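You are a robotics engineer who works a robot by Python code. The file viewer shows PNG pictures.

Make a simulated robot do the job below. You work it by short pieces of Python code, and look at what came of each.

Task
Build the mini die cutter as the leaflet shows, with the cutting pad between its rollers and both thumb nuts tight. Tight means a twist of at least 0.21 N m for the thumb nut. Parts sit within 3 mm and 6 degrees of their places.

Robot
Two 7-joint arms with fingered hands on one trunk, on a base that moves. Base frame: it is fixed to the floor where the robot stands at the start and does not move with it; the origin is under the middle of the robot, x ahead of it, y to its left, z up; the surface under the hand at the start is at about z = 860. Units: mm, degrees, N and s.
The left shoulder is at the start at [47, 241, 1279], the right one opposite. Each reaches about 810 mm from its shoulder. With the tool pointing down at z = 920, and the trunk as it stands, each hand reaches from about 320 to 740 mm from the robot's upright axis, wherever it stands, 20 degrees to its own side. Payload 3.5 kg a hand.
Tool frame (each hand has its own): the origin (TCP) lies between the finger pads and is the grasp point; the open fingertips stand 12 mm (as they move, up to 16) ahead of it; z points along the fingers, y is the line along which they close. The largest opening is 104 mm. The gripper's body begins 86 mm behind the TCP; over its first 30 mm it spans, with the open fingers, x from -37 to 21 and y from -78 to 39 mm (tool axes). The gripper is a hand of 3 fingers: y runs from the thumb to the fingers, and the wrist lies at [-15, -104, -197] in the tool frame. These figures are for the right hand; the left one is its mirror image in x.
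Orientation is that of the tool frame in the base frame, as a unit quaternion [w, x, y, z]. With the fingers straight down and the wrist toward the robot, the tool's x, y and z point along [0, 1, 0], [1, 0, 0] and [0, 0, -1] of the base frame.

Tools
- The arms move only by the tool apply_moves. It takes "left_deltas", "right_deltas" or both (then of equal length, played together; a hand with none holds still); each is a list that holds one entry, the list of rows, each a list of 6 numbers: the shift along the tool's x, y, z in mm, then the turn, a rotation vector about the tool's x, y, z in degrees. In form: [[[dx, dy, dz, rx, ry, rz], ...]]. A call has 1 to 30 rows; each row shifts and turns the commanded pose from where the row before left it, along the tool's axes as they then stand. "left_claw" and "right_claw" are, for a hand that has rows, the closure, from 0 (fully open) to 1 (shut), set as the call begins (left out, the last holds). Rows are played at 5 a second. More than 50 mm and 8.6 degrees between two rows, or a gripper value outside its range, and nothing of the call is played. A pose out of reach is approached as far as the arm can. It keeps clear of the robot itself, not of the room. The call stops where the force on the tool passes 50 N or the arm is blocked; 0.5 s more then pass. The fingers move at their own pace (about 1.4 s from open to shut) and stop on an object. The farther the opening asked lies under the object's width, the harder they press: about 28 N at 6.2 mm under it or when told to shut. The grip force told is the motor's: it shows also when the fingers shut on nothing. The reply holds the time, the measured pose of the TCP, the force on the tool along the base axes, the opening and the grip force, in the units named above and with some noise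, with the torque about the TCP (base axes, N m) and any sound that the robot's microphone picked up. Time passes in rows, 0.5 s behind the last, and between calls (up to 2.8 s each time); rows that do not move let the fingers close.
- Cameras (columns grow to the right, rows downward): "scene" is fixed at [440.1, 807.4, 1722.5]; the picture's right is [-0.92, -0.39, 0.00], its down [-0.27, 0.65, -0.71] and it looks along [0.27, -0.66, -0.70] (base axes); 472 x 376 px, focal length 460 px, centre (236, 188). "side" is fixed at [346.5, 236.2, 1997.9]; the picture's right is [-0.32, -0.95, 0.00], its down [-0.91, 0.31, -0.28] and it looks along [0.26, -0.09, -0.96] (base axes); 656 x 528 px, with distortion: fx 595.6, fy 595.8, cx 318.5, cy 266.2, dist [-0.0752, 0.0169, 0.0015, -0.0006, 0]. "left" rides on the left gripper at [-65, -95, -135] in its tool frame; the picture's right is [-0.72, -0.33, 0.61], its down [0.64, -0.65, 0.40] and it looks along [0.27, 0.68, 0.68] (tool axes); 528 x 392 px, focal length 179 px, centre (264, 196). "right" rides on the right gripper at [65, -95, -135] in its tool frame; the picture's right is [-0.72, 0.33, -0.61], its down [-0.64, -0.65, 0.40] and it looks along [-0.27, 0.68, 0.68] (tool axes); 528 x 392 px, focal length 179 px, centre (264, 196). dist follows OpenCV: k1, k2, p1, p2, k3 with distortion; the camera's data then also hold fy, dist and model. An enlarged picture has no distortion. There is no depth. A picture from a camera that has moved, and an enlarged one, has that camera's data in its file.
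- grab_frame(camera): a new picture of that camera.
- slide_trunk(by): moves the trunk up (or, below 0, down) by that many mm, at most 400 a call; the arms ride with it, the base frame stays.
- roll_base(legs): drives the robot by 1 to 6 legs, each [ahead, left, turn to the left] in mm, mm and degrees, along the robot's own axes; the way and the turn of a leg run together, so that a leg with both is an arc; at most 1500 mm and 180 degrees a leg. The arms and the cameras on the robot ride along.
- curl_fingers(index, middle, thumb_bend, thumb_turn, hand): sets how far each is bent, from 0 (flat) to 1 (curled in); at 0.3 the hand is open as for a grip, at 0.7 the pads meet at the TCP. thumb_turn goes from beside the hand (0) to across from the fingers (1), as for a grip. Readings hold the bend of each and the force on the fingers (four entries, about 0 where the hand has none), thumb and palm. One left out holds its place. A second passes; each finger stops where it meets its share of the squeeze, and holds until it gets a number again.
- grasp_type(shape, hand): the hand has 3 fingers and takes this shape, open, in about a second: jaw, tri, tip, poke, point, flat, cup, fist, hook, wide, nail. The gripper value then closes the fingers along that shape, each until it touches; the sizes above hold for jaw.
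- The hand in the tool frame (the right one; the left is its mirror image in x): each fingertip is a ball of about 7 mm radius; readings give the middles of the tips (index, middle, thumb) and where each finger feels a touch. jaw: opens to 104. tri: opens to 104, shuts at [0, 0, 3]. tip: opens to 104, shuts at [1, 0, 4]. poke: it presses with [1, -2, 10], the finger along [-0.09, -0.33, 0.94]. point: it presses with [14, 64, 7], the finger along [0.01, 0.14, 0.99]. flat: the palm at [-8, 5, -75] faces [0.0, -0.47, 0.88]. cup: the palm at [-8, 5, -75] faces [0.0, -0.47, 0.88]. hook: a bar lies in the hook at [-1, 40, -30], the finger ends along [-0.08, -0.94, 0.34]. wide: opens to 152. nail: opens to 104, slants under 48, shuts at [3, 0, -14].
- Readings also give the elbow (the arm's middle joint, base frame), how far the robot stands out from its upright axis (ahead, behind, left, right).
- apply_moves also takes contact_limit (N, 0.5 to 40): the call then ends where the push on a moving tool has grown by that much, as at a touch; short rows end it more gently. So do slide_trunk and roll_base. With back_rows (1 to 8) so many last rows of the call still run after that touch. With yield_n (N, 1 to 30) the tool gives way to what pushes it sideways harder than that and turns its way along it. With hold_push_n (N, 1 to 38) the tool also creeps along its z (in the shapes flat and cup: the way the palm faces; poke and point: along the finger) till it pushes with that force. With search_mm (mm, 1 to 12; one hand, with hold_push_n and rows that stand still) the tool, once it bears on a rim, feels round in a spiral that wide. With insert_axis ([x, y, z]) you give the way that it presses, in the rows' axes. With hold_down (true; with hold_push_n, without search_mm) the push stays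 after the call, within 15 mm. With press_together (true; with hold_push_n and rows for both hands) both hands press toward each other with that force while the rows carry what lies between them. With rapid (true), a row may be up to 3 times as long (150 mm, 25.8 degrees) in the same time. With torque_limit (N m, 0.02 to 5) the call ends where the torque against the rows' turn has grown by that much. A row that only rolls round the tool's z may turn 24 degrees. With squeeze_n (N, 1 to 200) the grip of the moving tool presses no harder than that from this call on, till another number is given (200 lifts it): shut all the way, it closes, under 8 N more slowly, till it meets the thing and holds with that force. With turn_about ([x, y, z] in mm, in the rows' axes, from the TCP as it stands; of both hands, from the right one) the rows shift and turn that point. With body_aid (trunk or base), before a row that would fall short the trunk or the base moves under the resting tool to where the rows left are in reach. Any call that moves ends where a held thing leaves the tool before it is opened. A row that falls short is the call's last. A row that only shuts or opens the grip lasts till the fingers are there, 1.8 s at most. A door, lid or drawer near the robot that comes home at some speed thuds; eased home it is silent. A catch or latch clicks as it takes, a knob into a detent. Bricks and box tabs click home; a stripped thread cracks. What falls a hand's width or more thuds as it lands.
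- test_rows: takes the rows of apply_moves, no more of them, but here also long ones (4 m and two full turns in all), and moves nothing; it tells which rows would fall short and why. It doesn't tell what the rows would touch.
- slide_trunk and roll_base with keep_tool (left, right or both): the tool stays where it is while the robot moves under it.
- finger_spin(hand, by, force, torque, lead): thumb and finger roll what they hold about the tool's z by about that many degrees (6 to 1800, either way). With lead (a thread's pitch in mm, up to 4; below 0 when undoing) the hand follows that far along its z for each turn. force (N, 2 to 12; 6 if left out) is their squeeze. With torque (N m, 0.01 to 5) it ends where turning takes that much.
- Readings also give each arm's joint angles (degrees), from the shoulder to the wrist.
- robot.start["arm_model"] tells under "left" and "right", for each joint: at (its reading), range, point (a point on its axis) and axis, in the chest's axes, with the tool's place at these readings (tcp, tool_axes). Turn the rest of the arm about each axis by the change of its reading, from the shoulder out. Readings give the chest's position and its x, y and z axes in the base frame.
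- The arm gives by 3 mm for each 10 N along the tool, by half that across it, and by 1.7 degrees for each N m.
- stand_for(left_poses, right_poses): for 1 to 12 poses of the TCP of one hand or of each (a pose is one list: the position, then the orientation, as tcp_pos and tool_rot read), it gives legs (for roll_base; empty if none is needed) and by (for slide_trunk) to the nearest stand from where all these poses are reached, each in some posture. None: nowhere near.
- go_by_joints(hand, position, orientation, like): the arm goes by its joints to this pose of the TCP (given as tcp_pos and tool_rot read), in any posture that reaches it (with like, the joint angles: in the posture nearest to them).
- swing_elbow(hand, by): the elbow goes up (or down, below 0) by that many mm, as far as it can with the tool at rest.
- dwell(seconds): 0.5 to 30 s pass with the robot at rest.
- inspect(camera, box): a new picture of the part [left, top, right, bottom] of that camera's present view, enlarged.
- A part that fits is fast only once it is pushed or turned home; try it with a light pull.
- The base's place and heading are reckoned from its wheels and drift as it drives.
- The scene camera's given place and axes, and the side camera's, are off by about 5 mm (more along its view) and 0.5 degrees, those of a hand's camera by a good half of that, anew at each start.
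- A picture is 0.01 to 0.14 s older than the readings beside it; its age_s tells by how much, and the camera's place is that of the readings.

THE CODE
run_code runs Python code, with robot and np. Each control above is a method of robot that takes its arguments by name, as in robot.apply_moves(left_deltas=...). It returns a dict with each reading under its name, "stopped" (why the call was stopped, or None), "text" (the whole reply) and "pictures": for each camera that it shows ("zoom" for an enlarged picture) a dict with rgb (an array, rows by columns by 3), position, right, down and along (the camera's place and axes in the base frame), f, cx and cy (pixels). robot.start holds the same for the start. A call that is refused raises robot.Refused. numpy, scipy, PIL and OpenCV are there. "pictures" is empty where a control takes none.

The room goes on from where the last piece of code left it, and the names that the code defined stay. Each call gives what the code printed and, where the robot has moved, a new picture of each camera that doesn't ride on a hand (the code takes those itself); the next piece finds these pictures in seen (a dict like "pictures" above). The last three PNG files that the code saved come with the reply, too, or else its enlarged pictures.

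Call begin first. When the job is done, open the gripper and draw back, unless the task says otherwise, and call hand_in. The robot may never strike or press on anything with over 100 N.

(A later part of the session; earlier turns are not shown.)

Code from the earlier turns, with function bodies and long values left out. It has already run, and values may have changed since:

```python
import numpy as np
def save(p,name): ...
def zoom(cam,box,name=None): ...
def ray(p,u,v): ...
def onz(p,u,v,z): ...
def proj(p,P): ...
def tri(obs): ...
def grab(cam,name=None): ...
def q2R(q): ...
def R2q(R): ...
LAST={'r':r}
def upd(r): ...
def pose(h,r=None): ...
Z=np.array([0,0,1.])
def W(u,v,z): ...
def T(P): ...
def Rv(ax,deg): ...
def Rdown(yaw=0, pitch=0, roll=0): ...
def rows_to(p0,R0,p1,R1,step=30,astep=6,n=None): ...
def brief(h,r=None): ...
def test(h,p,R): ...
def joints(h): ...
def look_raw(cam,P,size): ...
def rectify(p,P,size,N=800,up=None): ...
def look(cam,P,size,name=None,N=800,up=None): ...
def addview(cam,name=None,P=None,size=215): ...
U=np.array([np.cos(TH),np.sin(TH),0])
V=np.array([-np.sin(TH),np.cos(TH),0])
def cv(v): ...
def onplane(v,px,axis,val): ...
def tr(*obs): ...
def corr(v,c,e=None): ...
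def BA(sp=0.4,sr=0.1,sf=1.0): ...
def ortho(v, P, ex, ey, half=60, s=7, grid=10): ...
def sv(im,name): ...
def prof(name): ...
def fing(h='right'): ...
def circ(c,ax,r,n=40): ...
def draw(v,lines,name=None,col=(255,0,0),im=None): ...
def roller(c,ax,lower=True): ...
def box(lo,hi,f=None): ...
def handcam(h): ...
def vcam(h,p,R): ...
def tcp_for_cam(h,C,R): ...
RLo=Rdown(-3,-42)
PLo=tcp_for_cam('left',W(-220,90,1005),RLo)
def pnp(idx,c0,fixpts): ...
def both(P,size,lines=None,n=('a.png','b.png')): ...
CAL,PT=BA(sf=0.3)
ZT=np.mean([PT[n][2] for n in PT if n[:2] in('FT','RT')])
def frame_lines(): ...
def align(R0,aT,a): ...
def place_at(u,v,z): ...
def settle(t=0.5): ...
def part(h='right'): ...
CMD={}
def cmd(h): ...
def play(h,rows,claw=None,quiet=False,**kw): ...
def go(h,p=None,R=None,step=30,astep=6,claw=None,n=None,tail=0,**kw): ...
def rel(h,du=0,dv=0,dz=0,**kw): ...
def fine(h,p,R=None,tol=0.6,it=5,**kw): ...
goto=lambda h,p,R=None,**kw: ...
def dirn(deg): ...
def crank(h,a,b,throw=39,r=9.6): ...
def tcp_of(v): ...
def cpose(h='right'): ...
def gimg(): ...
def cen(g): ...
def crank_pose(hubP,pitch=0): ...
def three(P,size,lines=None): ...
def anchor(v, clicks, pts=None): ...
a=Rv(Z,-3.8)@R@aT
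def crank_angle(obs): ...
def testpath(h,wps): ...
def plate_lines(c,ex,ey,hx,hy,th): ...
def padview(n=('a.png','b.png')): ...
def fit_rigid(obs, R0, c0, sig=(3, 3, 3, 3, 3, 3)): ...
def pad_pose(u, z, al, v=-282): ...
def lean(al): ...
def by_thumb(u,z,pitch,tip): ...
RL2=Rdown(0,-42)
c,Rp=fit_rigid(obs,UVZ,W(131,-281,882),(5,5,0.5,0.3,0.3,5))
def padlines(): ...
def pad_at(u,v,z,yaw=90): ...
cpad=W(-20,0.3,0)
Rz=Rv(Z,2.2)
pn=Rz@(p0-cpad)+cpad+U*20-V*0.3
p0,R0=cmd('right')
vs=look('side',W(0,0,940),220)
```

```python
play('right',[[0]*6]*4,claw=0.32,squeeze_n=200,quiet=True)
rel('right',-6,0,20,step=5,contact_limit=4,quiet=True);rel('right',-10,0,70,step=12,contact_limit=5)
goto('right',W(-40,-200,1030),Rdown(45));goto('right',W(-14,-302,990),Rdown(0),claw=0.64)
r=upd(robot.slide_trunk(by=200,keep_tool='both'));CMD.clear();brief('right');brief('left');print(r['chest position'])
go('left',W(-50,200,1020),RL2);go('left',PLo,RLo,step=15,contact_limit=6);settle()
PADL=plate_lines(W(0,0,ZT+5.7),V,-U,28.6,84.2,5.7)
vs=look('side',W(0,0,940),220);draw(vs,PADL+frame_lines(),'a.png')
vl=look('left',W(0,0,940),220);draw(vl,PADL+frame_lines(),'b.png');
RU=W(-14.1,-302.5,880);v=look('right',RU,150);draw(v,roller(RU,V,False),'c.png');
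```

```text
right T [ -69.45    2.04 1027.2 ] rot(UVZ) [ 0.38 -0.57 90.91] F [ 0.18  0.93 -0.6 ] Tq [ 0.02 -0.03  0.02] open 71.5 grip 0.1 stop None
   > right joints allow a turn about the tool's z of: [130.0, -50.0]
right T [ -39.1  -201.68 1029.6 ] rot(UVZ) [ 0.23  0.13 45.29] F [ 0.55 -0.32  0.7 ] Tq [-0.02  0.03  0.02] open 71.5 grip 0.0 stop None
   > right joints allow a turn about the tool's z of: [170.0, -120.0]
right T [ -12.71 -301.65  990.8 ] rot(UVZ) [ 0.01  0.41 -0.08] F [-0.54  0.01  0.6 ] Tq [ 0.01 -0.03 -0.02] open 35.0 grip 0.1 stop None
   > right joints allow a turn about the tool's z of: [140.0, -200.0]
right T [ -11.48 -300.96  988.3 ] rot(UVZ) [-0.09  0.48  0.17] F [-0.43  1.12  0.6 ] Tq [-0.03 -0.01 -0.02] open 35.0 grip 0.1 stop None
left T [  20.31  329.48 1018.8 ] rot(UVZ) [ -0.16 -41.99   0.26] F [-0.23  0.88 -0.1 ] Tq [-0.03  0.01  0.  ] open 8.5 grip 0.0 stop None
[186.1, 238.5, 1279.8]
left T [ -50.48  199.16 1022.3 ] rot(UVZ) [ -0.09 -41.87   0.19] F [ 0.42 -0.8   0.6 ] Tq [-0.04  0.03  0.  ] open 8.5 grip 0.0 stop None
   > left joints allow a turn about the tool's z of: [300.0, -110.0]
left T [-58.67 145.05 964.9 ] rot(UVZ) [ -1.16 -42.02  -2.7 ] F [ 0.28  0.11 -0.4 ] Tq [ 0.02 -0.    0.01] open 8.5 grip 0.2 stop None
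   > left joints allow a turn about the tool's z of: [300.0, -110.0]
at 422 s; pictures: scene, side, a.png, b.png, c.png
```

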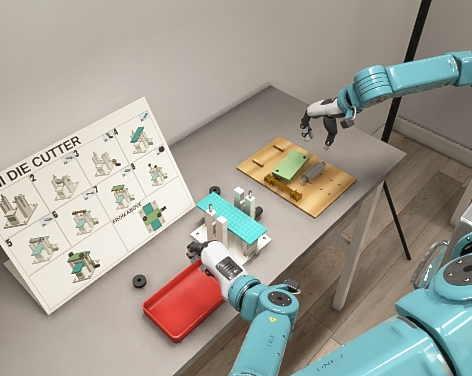

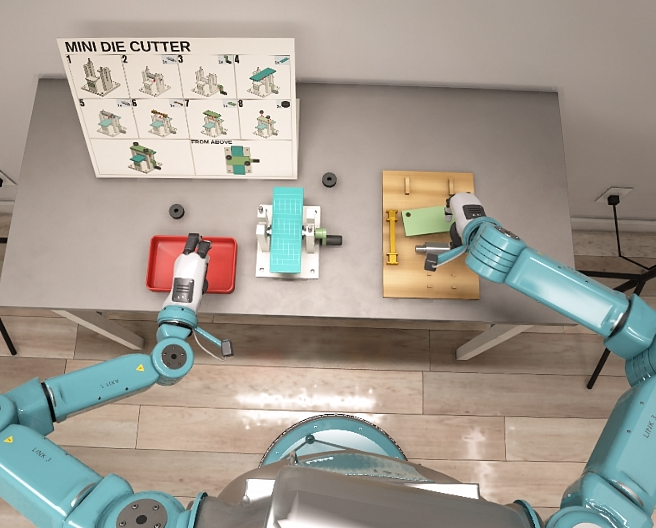

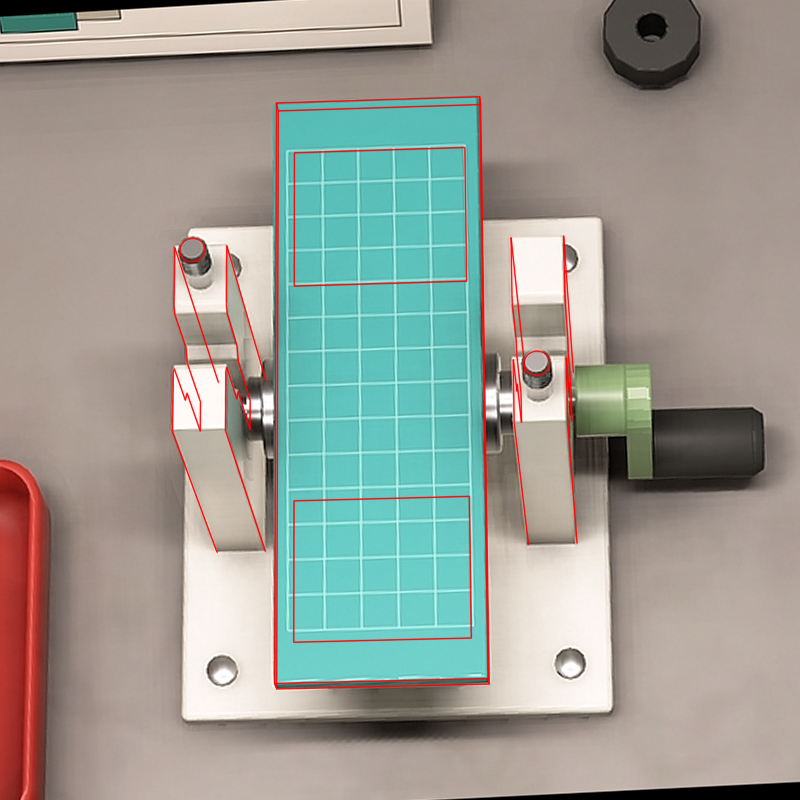

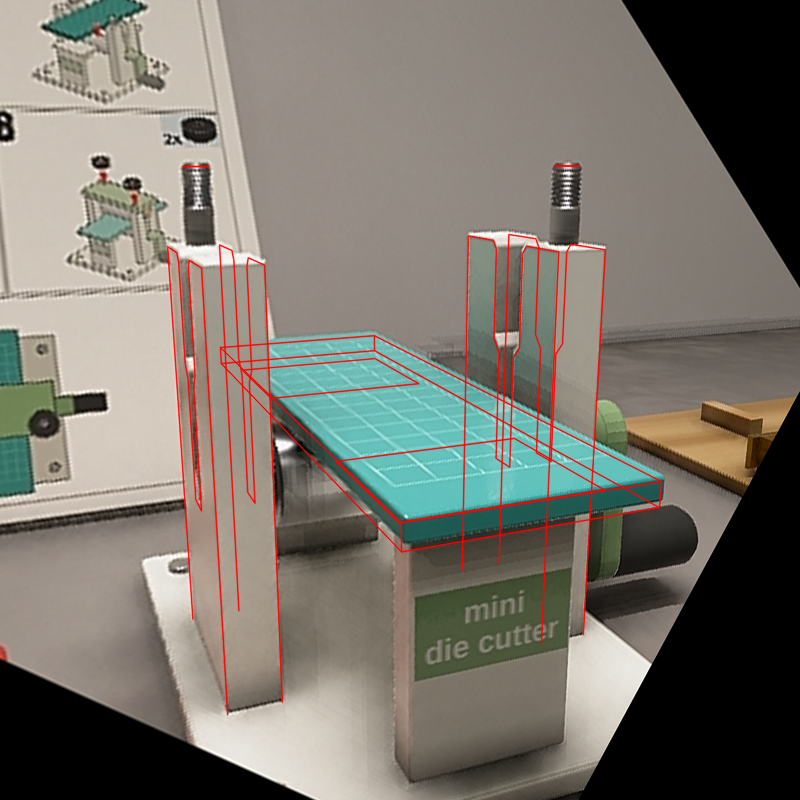

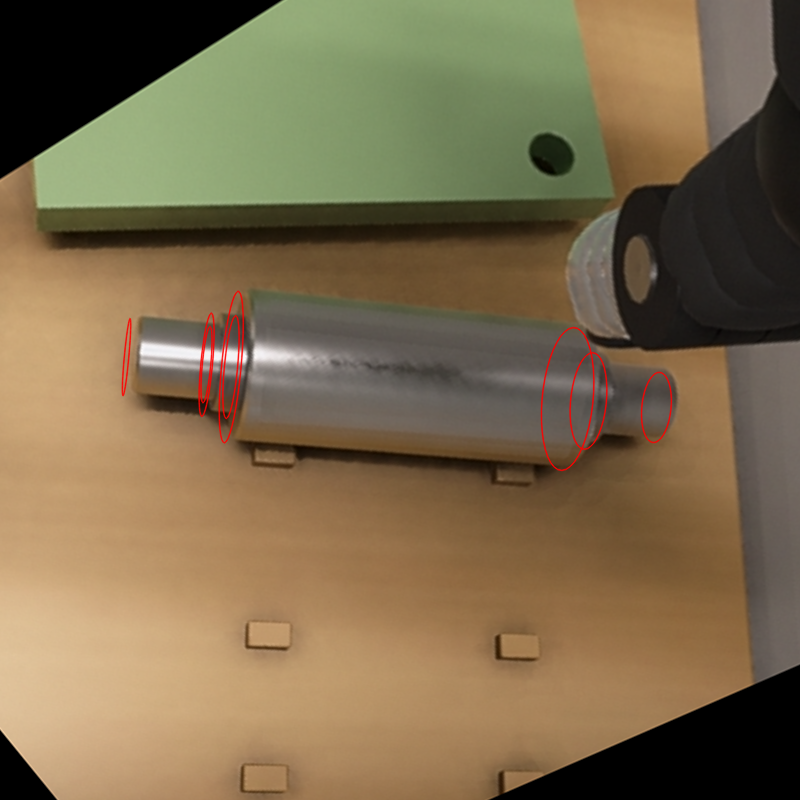

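```python
RU=W(-13.7,-303.6,881);Rg=Rdown(0,-11);G=RU-Rg@np.array([0.7,0.8,4.5])
go('right',G+Z*35,Rg,claw=0.675,step=15,tail=1);fing()
go('right',G,Rg,step=3,contact_limit=3,tail=1);fing()
v=look('right',RU,150);draw(v,roller(RU,V,False),'a.png');look('scene',RU,150,'b.png');
```

```text
right T [ -15.8  -304.22  920.  ] rot(UVZ) [ -0.16 -11.17  -0.01] F [-0.94  0.5   0.1 ] Tq [-0.01  0.03 -0.04] open 33.2 grip 0.1 stop None
   > right joints allow a turn about the tool's z of: [130.0, -50.0]
tips [[5.6, 24.7, 3.9], [-11.5, 24.2, 4.7], [-0.6, -25.2, 3.0]] ff [0.1, 0.1, 0.0, 0.0, 0.1, 0.0] bend [0.57, 0.57, 0.57, 1.0] {}
right T [ -14.9  -303.77  885.9 ] rot(UVZ) [ -0.1  -11.08  -0.01] F [-1.16 -0.34  0.9 ] Tq [-0.03  0.04 -0.01] open 33.2 grip 0.0 stop None
   > right joints allow a turn about the tool's z of: [150.0, -60.0]
tips [[5.6, 24.7, 3.9], [-11.5, 24.2, 4.7], [-0.6, -25.2, 3.0]] ff [0.0, 0.1, 0.0, 0.1, 2.0, 0.1] bend [0.57, 0.57, 0.57, 1.0] {'right_touch': [None, None, [4.0, -29.2, 12.4]]}
at 427 s; pictures: scene, side, a.png, b.png
```

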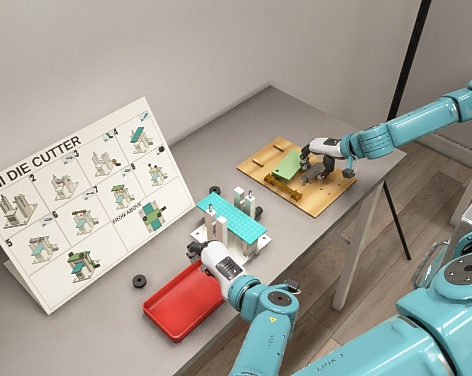

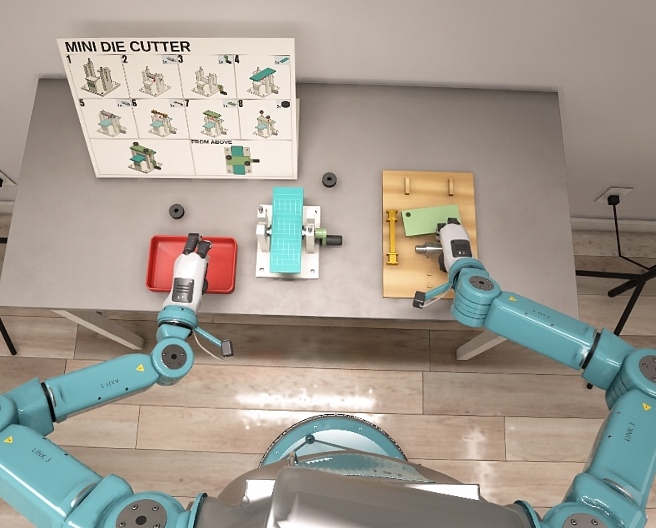

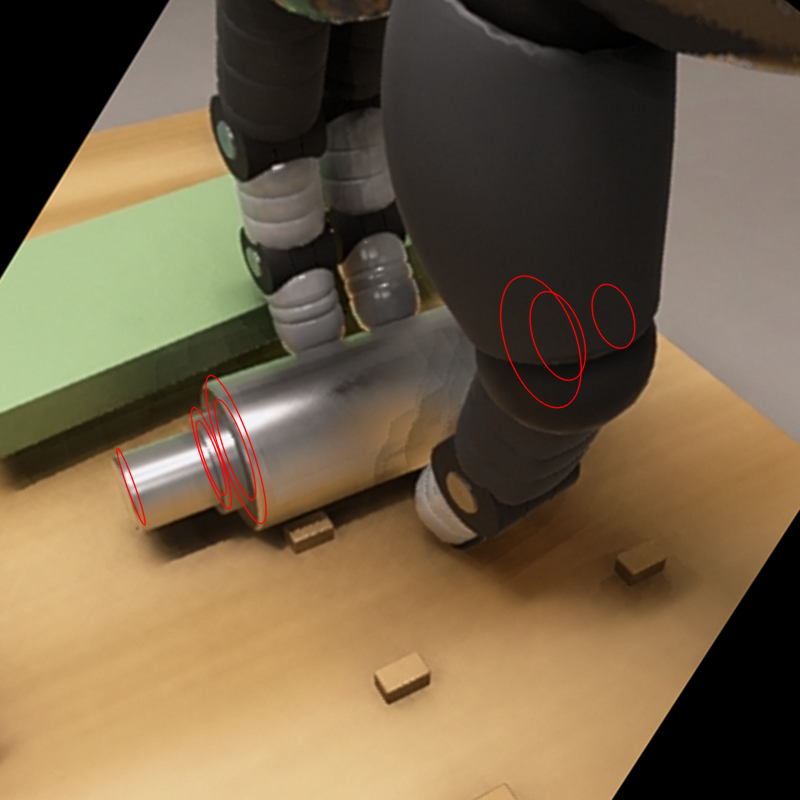

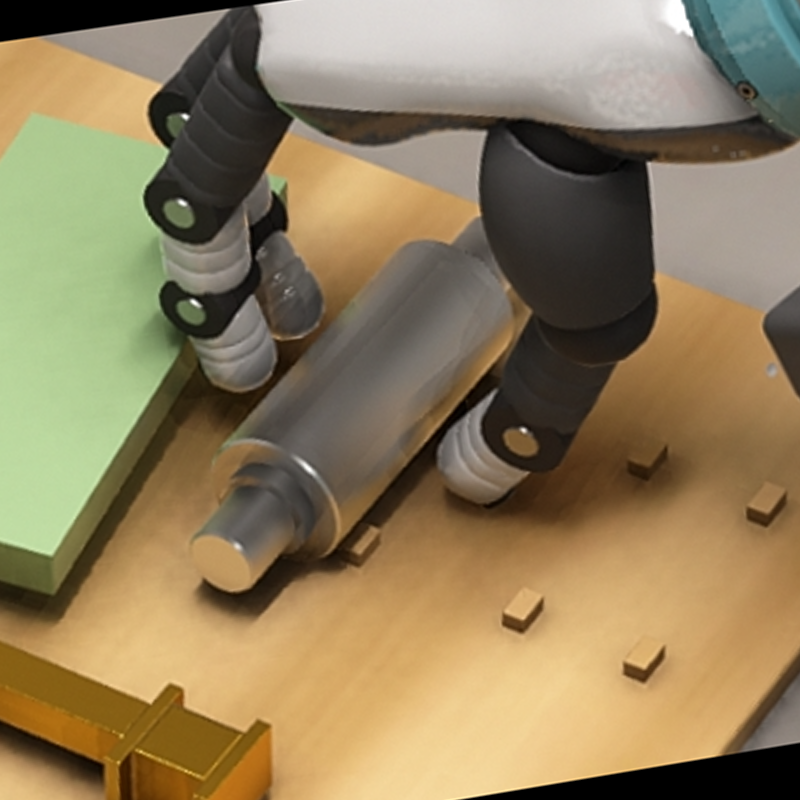

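```python
play('right',[[0]*6]*5,claw=1.0,squeeze_n=6,quiet=True);play('right',[[0]*6]*3,claw=1.0,squeeze_n=20);fing()
p,R=cmd('right');cT=R.T@(W(-14,-303.1,880.3)-p);aT=R.T@V;print(cT)
rel('right',-1,0,12,step=3,quiet=True);settle();brief('right');fing()
assert LAST['r']['right_ft_force'][2]<-2
rel('right',-2,0,50,step=10,quiet=True)
go('right',W(-10,-200,1035),Rdown(),step=20,astep=3,quiet=True)
go('right',W(0,0,1030),Rdown(),step=20,tail=1);fing();settle()
p,R=cpose()
vl,vr=both(W(0,0,1010),160,frame_lines()+roller(p+R@cT,R@aT,False))
```

```text
right T [ -14.33 -304.41  883.5 ] rot(UVZ) [ -0.07 -11.24  -0.01] F [-0.3   1.06  0.  ] Tq [-0.   -0.02  0.  ] open 21.5 grip 20.0 stop None
   > right joints allow a turn about the tool's z of: [150.0, -60.0]
tips [[6.4, 17.9, 4.3], [-10.5, 18.3, 4.1], [-0.8, -18.9, 2.8]] ff [12.3, 6.8, 0.0, 0.0, 18.7, 0.0] bend [0.62, 0.62, 0.61, 1.0] {'right_touch': [[6.0, 13.5, 2.5], [-9.5, 14.4, 3.6], [-0.4, -13.9, 2.6]]}
[ 1.12 -0.02  4.41]
right T [ -14.27 -305.14  896.6 ] rot(UVZ) [ -0.1  -11.08  -0.01] F [ 0.11 -0.28 -3.8 ] Tq [ 0.01 -0.03  0.01] open 20.7 grip 20.3 stop None
tips [[6.4, 17.9, 4.3], [-10.5, 18.3, 4.1], [0.6, -20.1, 2.4]] ff [11.9, 6.5, 0.0, 0.1, 19.1, 0.1] bend [0.62, 0.61, 0.61, 1.0] {'right_touch': [[6.0, 12.9, 4.6], [-10.1, 12.7, 4.2], [-0.8, -16.3, 3.1]]}
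right T [   0.77    0.98 1029.7 ] rot(UVZ) [ 0.22  0.12 -0.24] F [ 1.12  0.43 -3.9 ] Tq [ 0.02 -0.   -0.01] open 20.3 grip 20.0 stop None
   > right joints allow a turn about the tool's z of: [20.0, -90.0]
tips [[6.4, 17.9, 4.3], [-10.5, 18.3, 4.1], [0.4, -18.7, 2.8]] ff [12.1, 6.4, 0.0, 0.0, 18.5, 0.1] bend [0.62, 0.62, 0.6, 1.0] {'right_touch': [[6.2, 13.6, 4.8], [-9.8, 13.2, 4.2], [0.7, -15.1, 2.9]]}
at 438 s; pictures: scene, side, a.png, b.png
```

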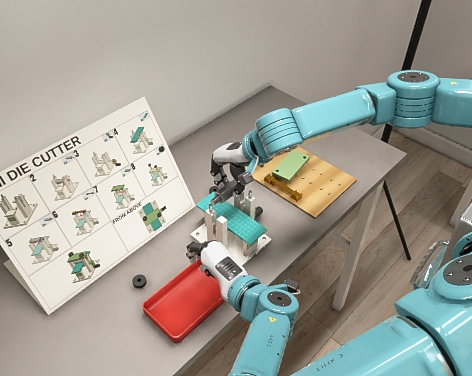

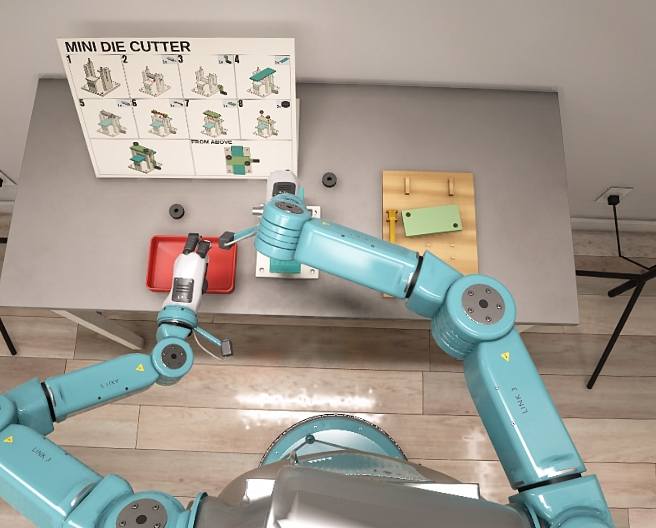

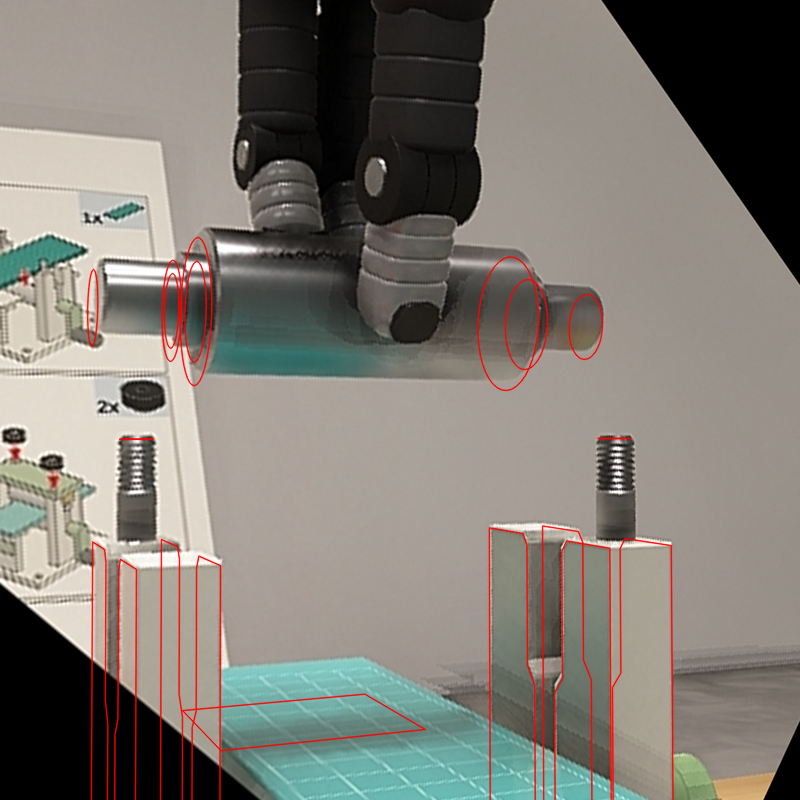

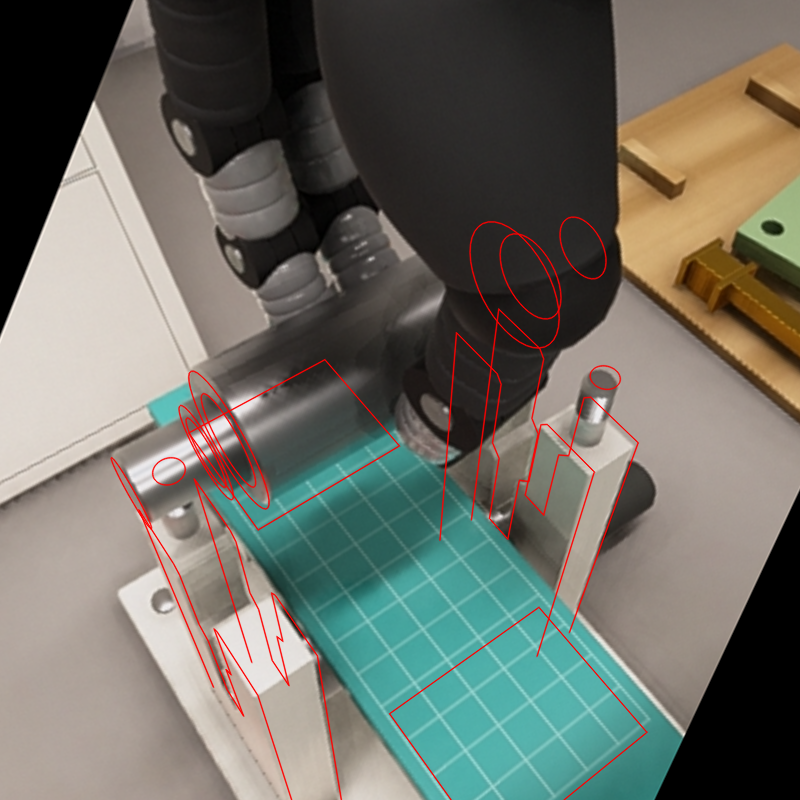

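```python
import inspect as _i
print(cT,aT); print(T(pose('right')[0]) if isinstance(pose('right'),tuple) else pose('right'))
print(brief('right')); print(fing('right'))
print(PT.keys())
```

```text
[ 1.12 -0.02  4.41] [ 1. -0. -0.]
[  -0.53    2.41 1030.2 ]
right T [  -0.53    2.41 1030.2 ] rot(UVZ) [ 0.22  0.12 -0.24] F [-0.2   0.24 -3.2 ] Tq [-0.02  0.02 -0.01] open 20.3 grip 19.9 stop None
None
tips [[6.4, 17.9, 4.3], [-10.5, 18.3, 4.1], [0.4, -18.7, 2.8]] ff [12.1, 6.3, 0.0, 0.0, 18.5, 0.1] bend [0.62, 0.62, 0.6, 1.0] {'right_touch': [[5.4, 12.8, 3.9], [-10.1, 12.8, 3.5], [1.3, -14.7, 2.9]]}
None
dict_keys(['FT_fl', 'FT_fr', 'FT_nl', 'FT_nr', 'Lb_nl', 'Lb_nr', 'Lp_fl', 'Lp_fr', 'Lp_nl', 'Lp_nr', 'RT_fl', 'RT_fr', 'RT_nl', 'RT_nr', 'Rb_fl', 'Rb_fr', 'Rb_nl', 'Rb_nr', 'Rp_fl', 'Rp_fr', 'Rp_nl', 'Rp_nr', 'b_nl', 'b_nr', 'c_fl', 'c_fr', 'c_nl', 'c_nr', 'hL', 'hR', 'nL', 'nR', 'pad_fl', 'pad_fr', 'pad_nl', 'pad_nr', 'pl_fl', 'pl_fr', 'pl_nl', 'pl_nr', 'sL', 'sR'])
at 438 s; pictures: none, as the robot has not moved
```

```python
settle(0.5)
print(part())
p,R=pose('right')
print(R, U,V)
import dis
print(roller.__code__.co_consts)
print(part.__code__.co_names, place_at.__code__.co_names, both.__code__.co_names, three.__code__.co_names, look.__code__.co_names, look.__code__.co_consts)
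c,a=part()[:2]
print(c,a)
```

```text
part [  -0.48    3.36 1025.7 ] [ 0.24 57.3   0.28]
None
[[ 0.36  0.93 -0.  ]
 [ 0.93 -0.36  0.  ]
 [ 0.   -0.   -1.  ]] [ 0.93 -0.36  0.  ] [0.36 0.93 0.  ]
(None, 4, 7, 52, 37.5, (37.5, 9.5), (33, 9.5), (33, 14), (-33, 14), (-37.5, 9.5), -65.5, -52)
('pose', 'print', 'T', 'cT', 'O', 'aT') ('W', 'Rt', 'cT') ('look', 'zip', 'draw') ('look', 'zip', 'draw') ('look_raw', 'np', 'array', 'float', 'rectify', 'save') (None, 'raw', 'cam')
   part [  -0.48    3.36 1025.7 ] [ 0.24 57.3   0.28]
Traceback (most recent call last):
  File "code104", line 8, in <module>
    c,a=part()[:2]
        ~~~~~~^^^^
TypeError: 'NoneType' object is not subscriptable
at 438 s; pictures: scene, side
```

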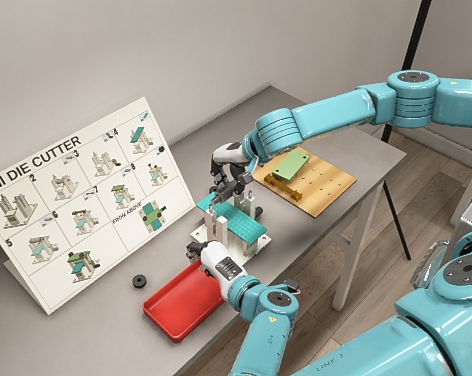

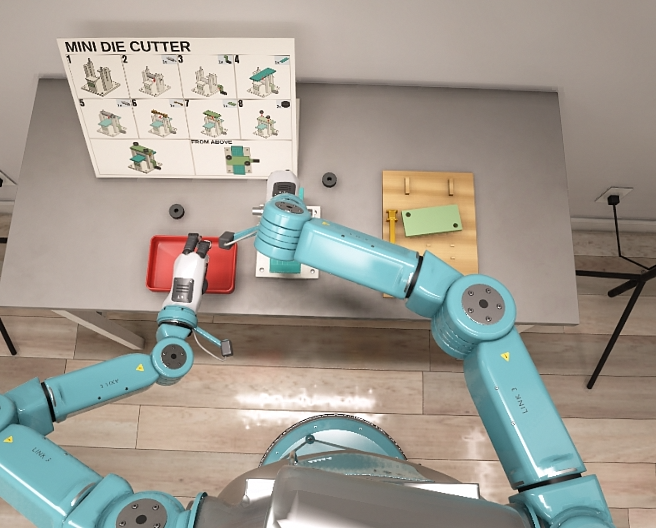

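```python
p,R=pose('right')
c=p+R@cT; a=R@aT
print(T(c),a@U,a@V,a[2])
try:
    L=roller(c,a,False)
except Exception as e:
    print(e)
print(type(L),len(L),np.array(L[0]).shape, np.array(L[0])[:2])
FL=frame_lines(); print(np.array(FL[0])[:2])
vl,vr=both(W(0,0,995),150,None)
print(vl.keys())
```

```text
[  -0.48    3.36 1025.7 ] 0.004177509720395468 0.9999795024582954 0.004852120752088646
<class 'list'> 8 (40, 3) [[ 742.66  215.84 1025.1 ]
 [ 742.45  215.93 1023.99]]
[[710.94 224.42 867.14]
 [710.94 224.42 978.44]]
dict_keys(['rgb', 'position', 'right', 'down', 'along', 'f', 'cx', 'cy', 'raw', 'cam'])
at 438 s; pictures: a.png, b.png
```

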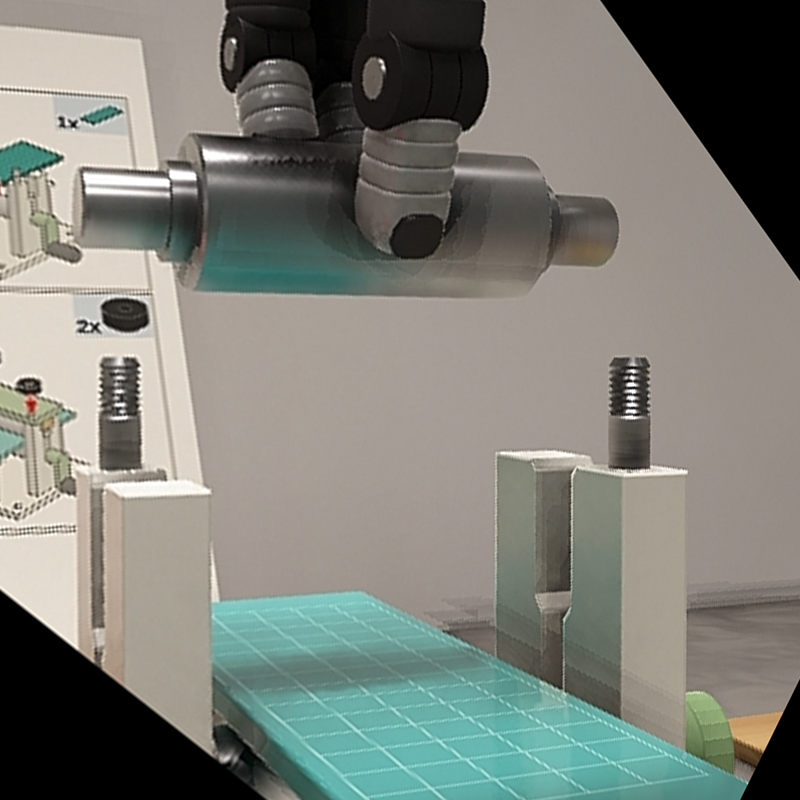

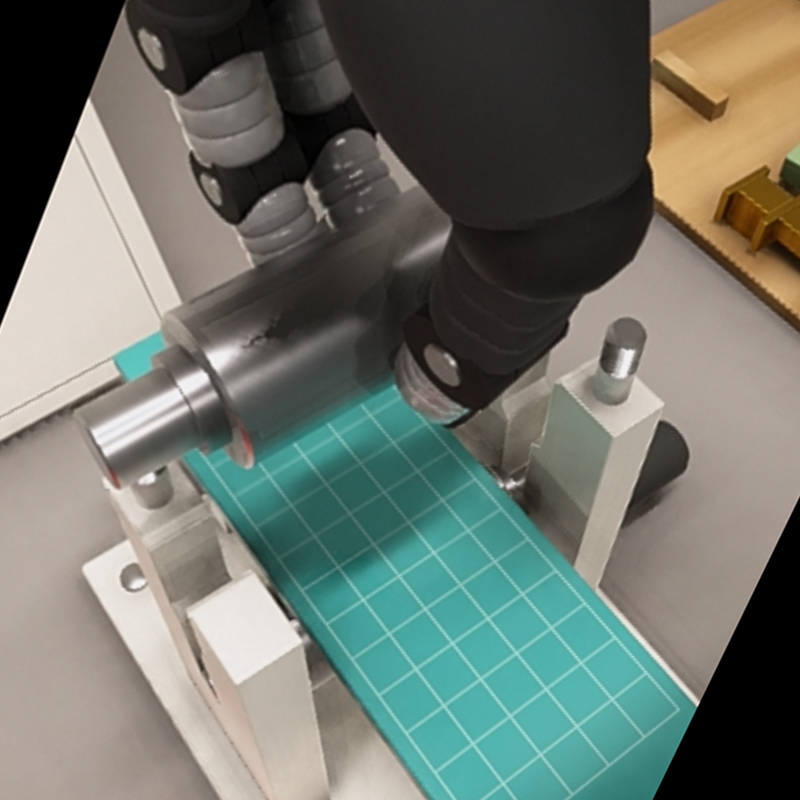

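```python
c2=c+np.array([0,0,1.5])-V*1.2
draw(vl,FL+roller(c2,a,False),'a.png'); draw(vr,FL+roller(c2,a,False),'b.png')
print(T(c2))
```

```text
[  -0.48    2.16 1027.2 ]
at 438 s; pictures: a.png, b.png
```

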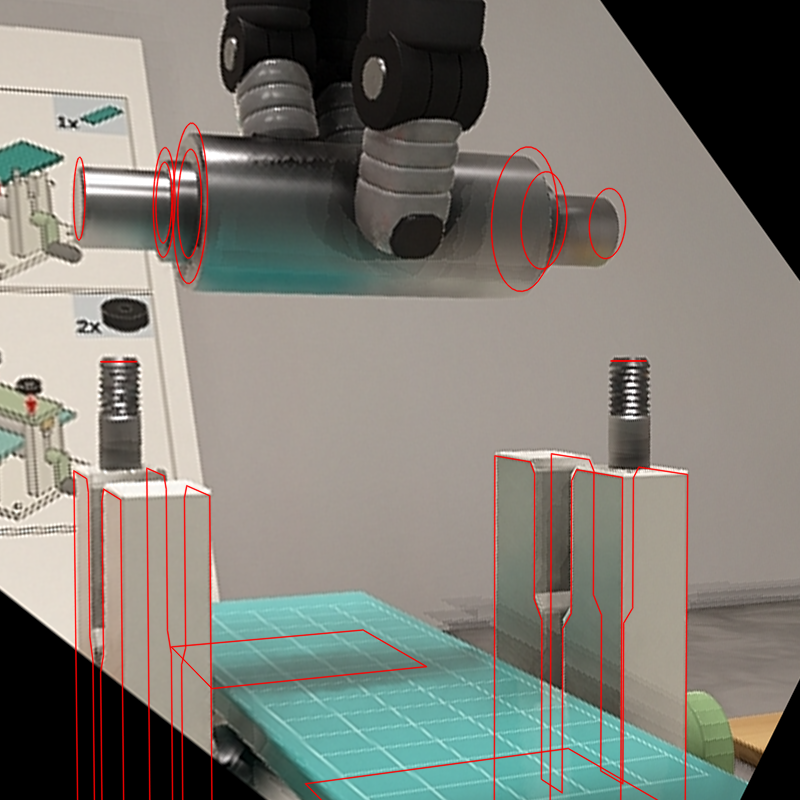

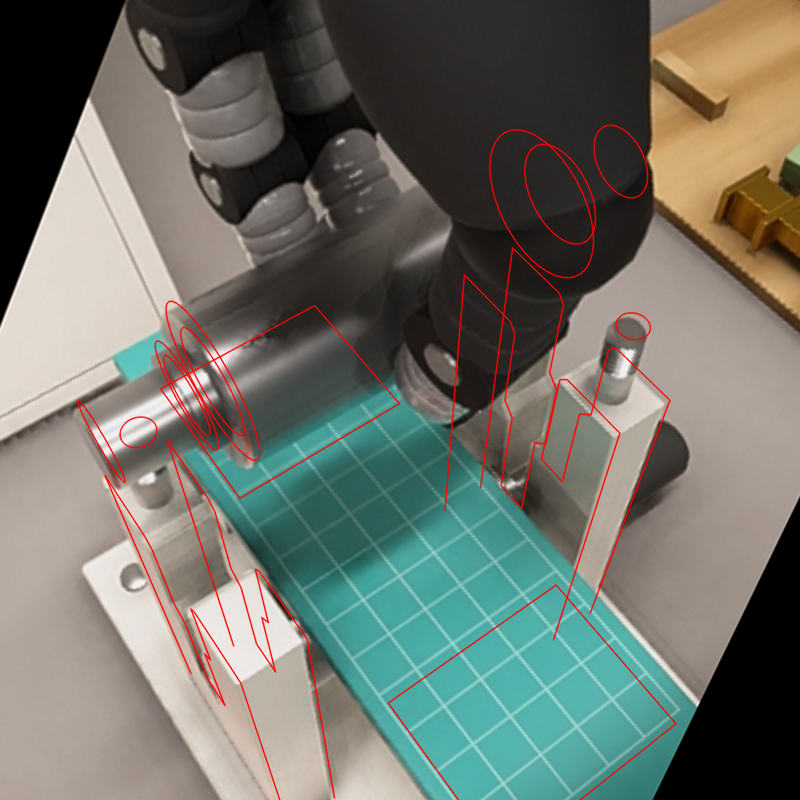

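```python
pc,Rc=cmd('right'); print(T(pc))
go('right',pc+U*0.4-V*2.4+np.array([0,0,-36.]),Rc,step=8,contact_limit=3)
settle(0.6); brief('right')
p,R=pose('right'); cT=np.array([0.1,0,4.4]); c=p+R@cT; a=R@aT; print(T(c))
vl,vr=both(W(0,0,980),140,FL+roller(c,a,False))
```

```text
[   0.19    0.24 1029.92]
right T [  2.25  -0.92 992.4 ] rot(UVZ) [ 0.32  0.06 -0.24] F [ 0.37  0.14 -2.5 ] Tq [-0.    0.03  0.  ] open 20.9 grip 19.8 stop None
   > right joints allow a turn about the tool's z of: [20.0, -80.0]
right T [  2.32  -1.11 992.7 ] rot(UVZ) [ 0.32  0.06 -0.24] F [ 0.09  0.04 -2.7 ] Tq [-0.02 -0.02 -0.04] open 20.9 grip 20.0 stop None
[  2.32  -0.98 988.3 ]
at 441 s; pictures: scene, side, a.png, b.png
```

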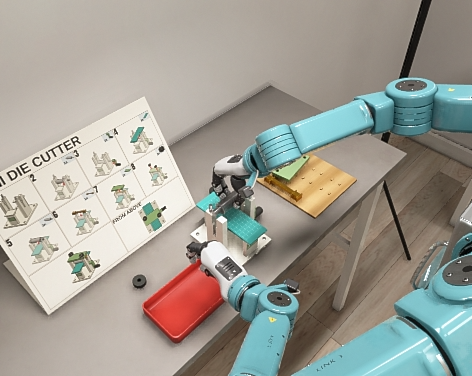

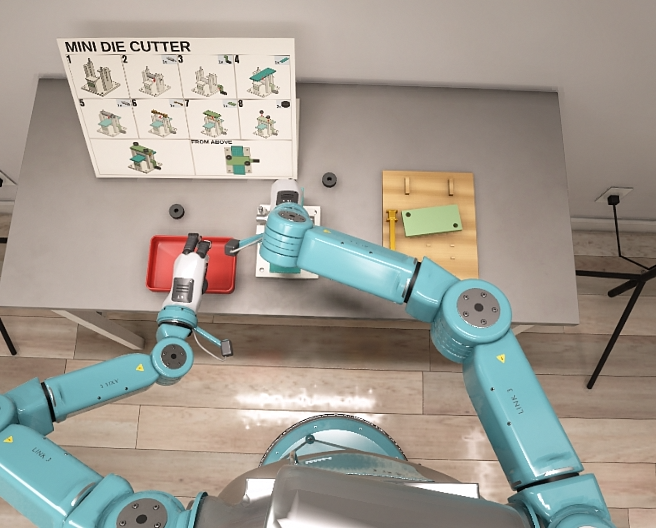

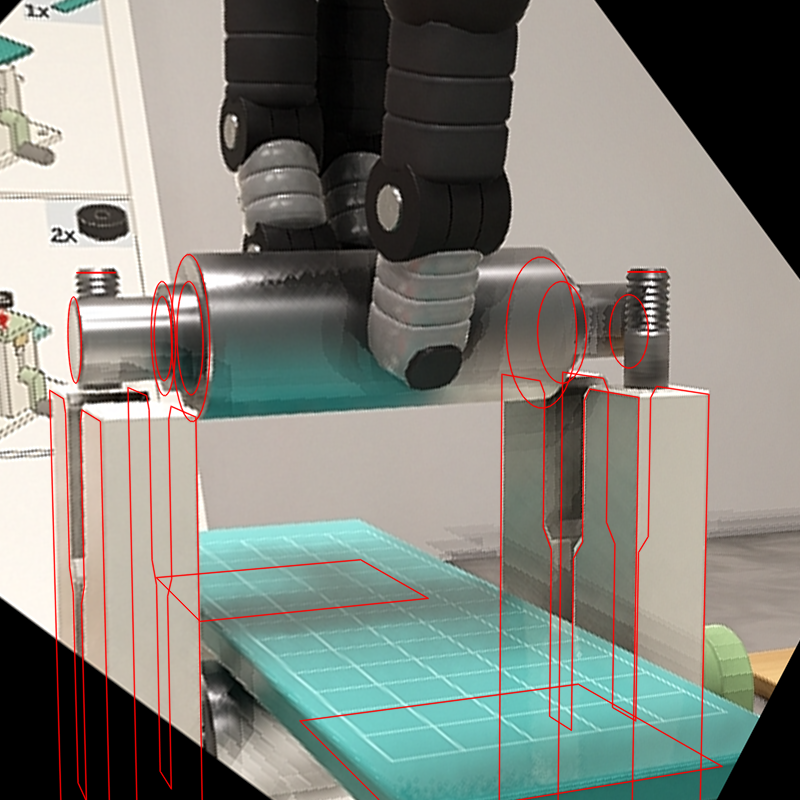

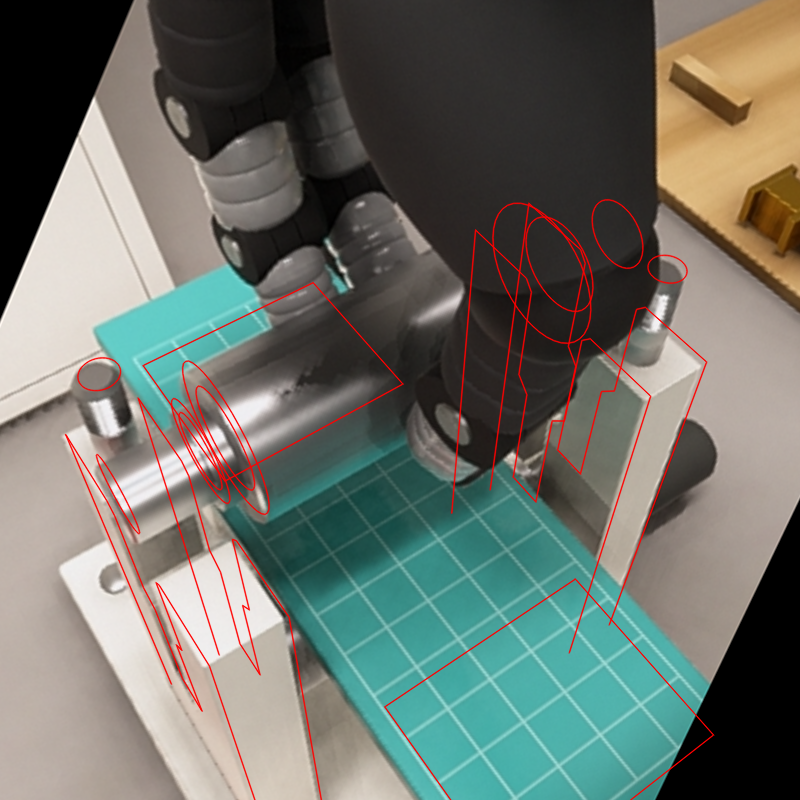

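```python
v1=look('left',W(0,-40,982),50,'a.png'); v2=look('left',W(0,40,982),50,'b.png'); v3=look('right',W(0,40,982),50,'c.png')
```

```text
at 441 s; pictures: a.png, b.png, c.png
```

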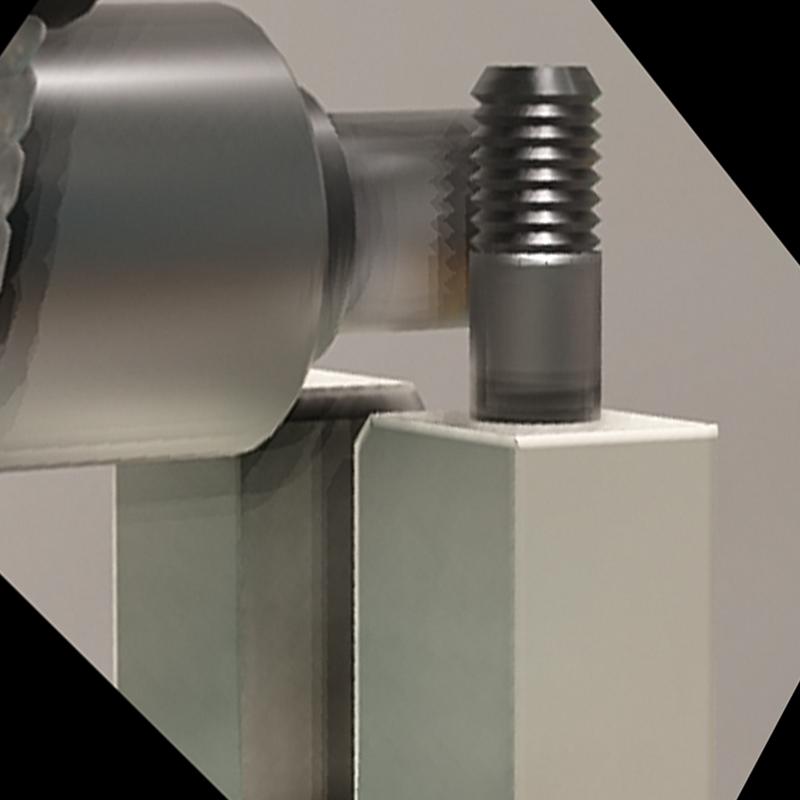

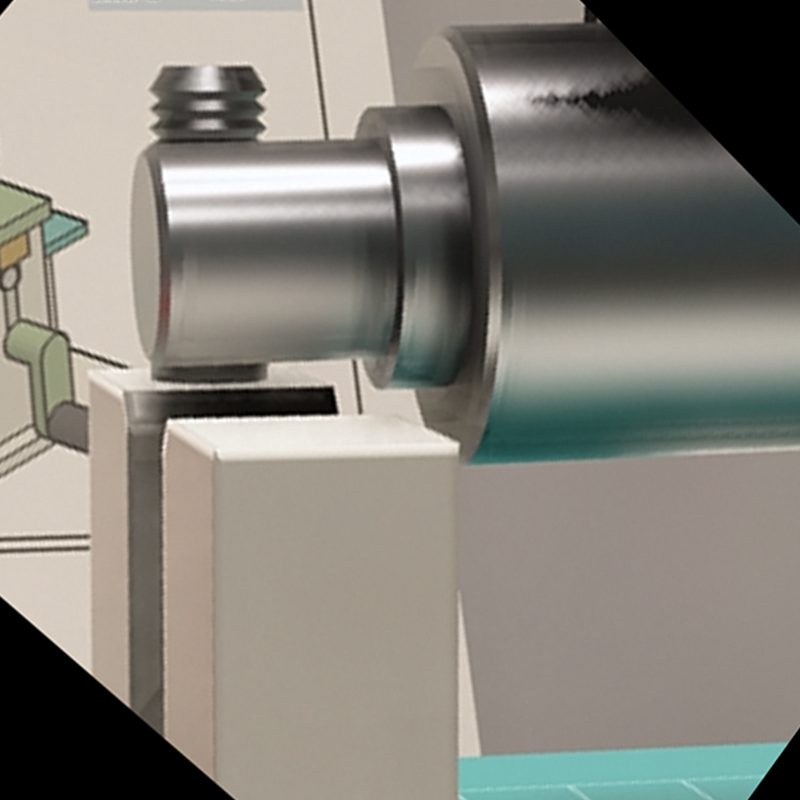

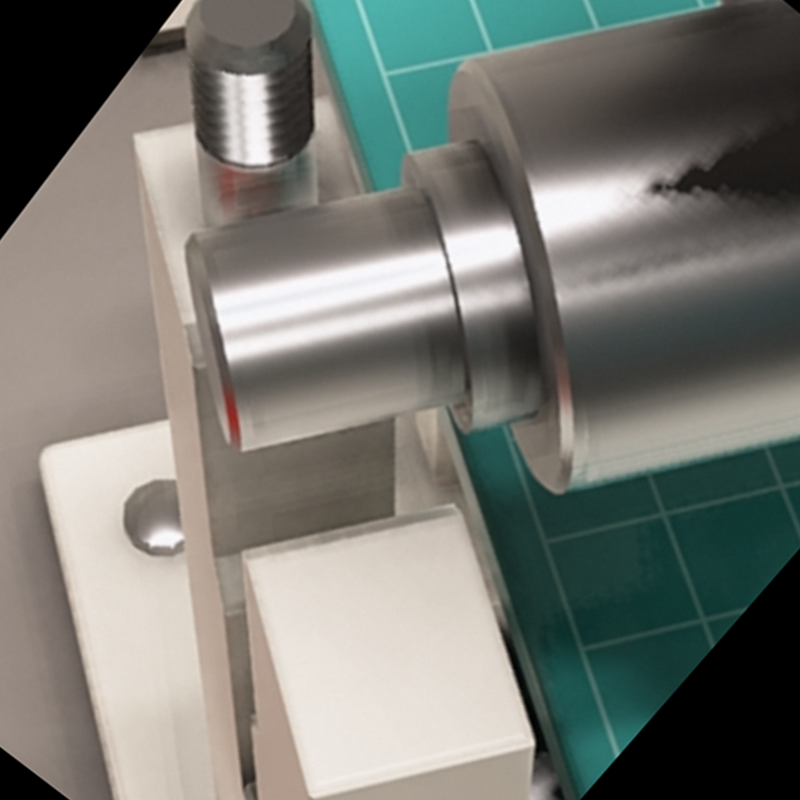

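```python
print('end',tr((v2,(148,255)),(v3,(213,340))))
print('collar face',tr((v2,(380,248)),(v3,(437,292))))
print('outer near',tr((v2,(215,455)),(v3,(312,797))))
print('inner near',tr((v2,(458,450)),(v3,(533,745))))
print('outer far',tr((v2,(90,372)),(v3,(135,135))))
print('outer slot near',tr((v2,(172,420)),(v3,(247,560))))
print('outer slot far',tr((v2,(125,393)),(v3,(187,325))))
for px in [(400,112),(400,329)]: print(onplane(v1,px,0,1.0))
for px in [(300,142),(300,360)]: print(onplane(v2,px,0,1.0))
for px in [(215,3),(240,455)]: print(onplane(v1,px,0,1.0))
for px in [(520,27),(520,461)]: print(onplane(v2,px,0,1.0))
print(T(v1['position']),T(v3['position']))
```

```text
end (array([  1.07,  51.55, 988.32]), [0.39, 0.39])
collar face (array([  0.83,  37.06, 988.52]), [0.65, 0.65])
outer near (array([-25.93,  52.14, 978.73]), [0.48, 0.48])
inner near (array([-26.01,  38.41, 978.62]), [0.56, 0.56])
outer far (array([ 25.54,  51.94, 978.89]), [0.43, 0.43])
outer slot near (array([ -9.39,  52.04, 979.03]), [0.62, 0.62])
outer slot far (array([  9.03,  51.95, 978.95]), [0.43, 0.43])
Traceback (most recent call last):
  File "code109", line 8, in <module>
    for px in [(400,112),(400,329)]: print(onplane(v1,px,0,1.0))
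                                           ~~~~~~~^^^^^^^^^^^^^
  File "code17", line 7, in onplane
    o,d=ray(cv(v),*px); ot=T(o); dt=np.array([d@U,d@V,d[2]]); k='uvz'.index(axis)
                                                                ~~~~~~~~~~~^^^^^^
TypeError: index() argument 1 must be str, not int
at 441 s; pictures: none, as the robot has not moved
```

```python
pc,Rc=cmd('right')
Rn=Rv(U,0.8)@Rc
go('right',pc-U*1.1+V*0.2,Rn,step=5)
pc,Rc=cmd('right')
go('right',pc+np.array([0,0,-14.]),Rc,step=2,contact_limit=3)
settle(0.5); brief('right')
v1=look('left',W(0,0,970),130,'a.png'); v3=look('right',W(0,40,975),60,'b.png')
```

```text
right T [ -1.64  -1.66 993.9 ] rot(UVZ) [ 0.73  0.05 -0.15] F [-0.02 -0.22 -4.5 ] Tq [ 0.04 -0.01 -0.01] open 20.9 grip 20.4 stop None
   > right joints allow a turn about the tool's z of: [20.0, -80.0]
right T [  0.96  -0.34 980.7 ] rot(UVZ) [ 0.89  0.08 -0.15] F [-0.38 -0.68 -3.5 ] Tq [ 0.02 -0.02  0.05] open 20.9 grip 19.9 stop None
   > right joints allow a turn about the tool's z of: [20.0, -80.0]
right T [  0.96  -0.34 980.8 ] rot(UVZ) [ 0.73  0.05 -0.15] F [-0.53  0.55 -3.4 ] Tq [-0.    0.03  0.  ] open 20.9 grip 19.7 stop None
at 444 s; pictures: scene, side, a.png, b.png
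```

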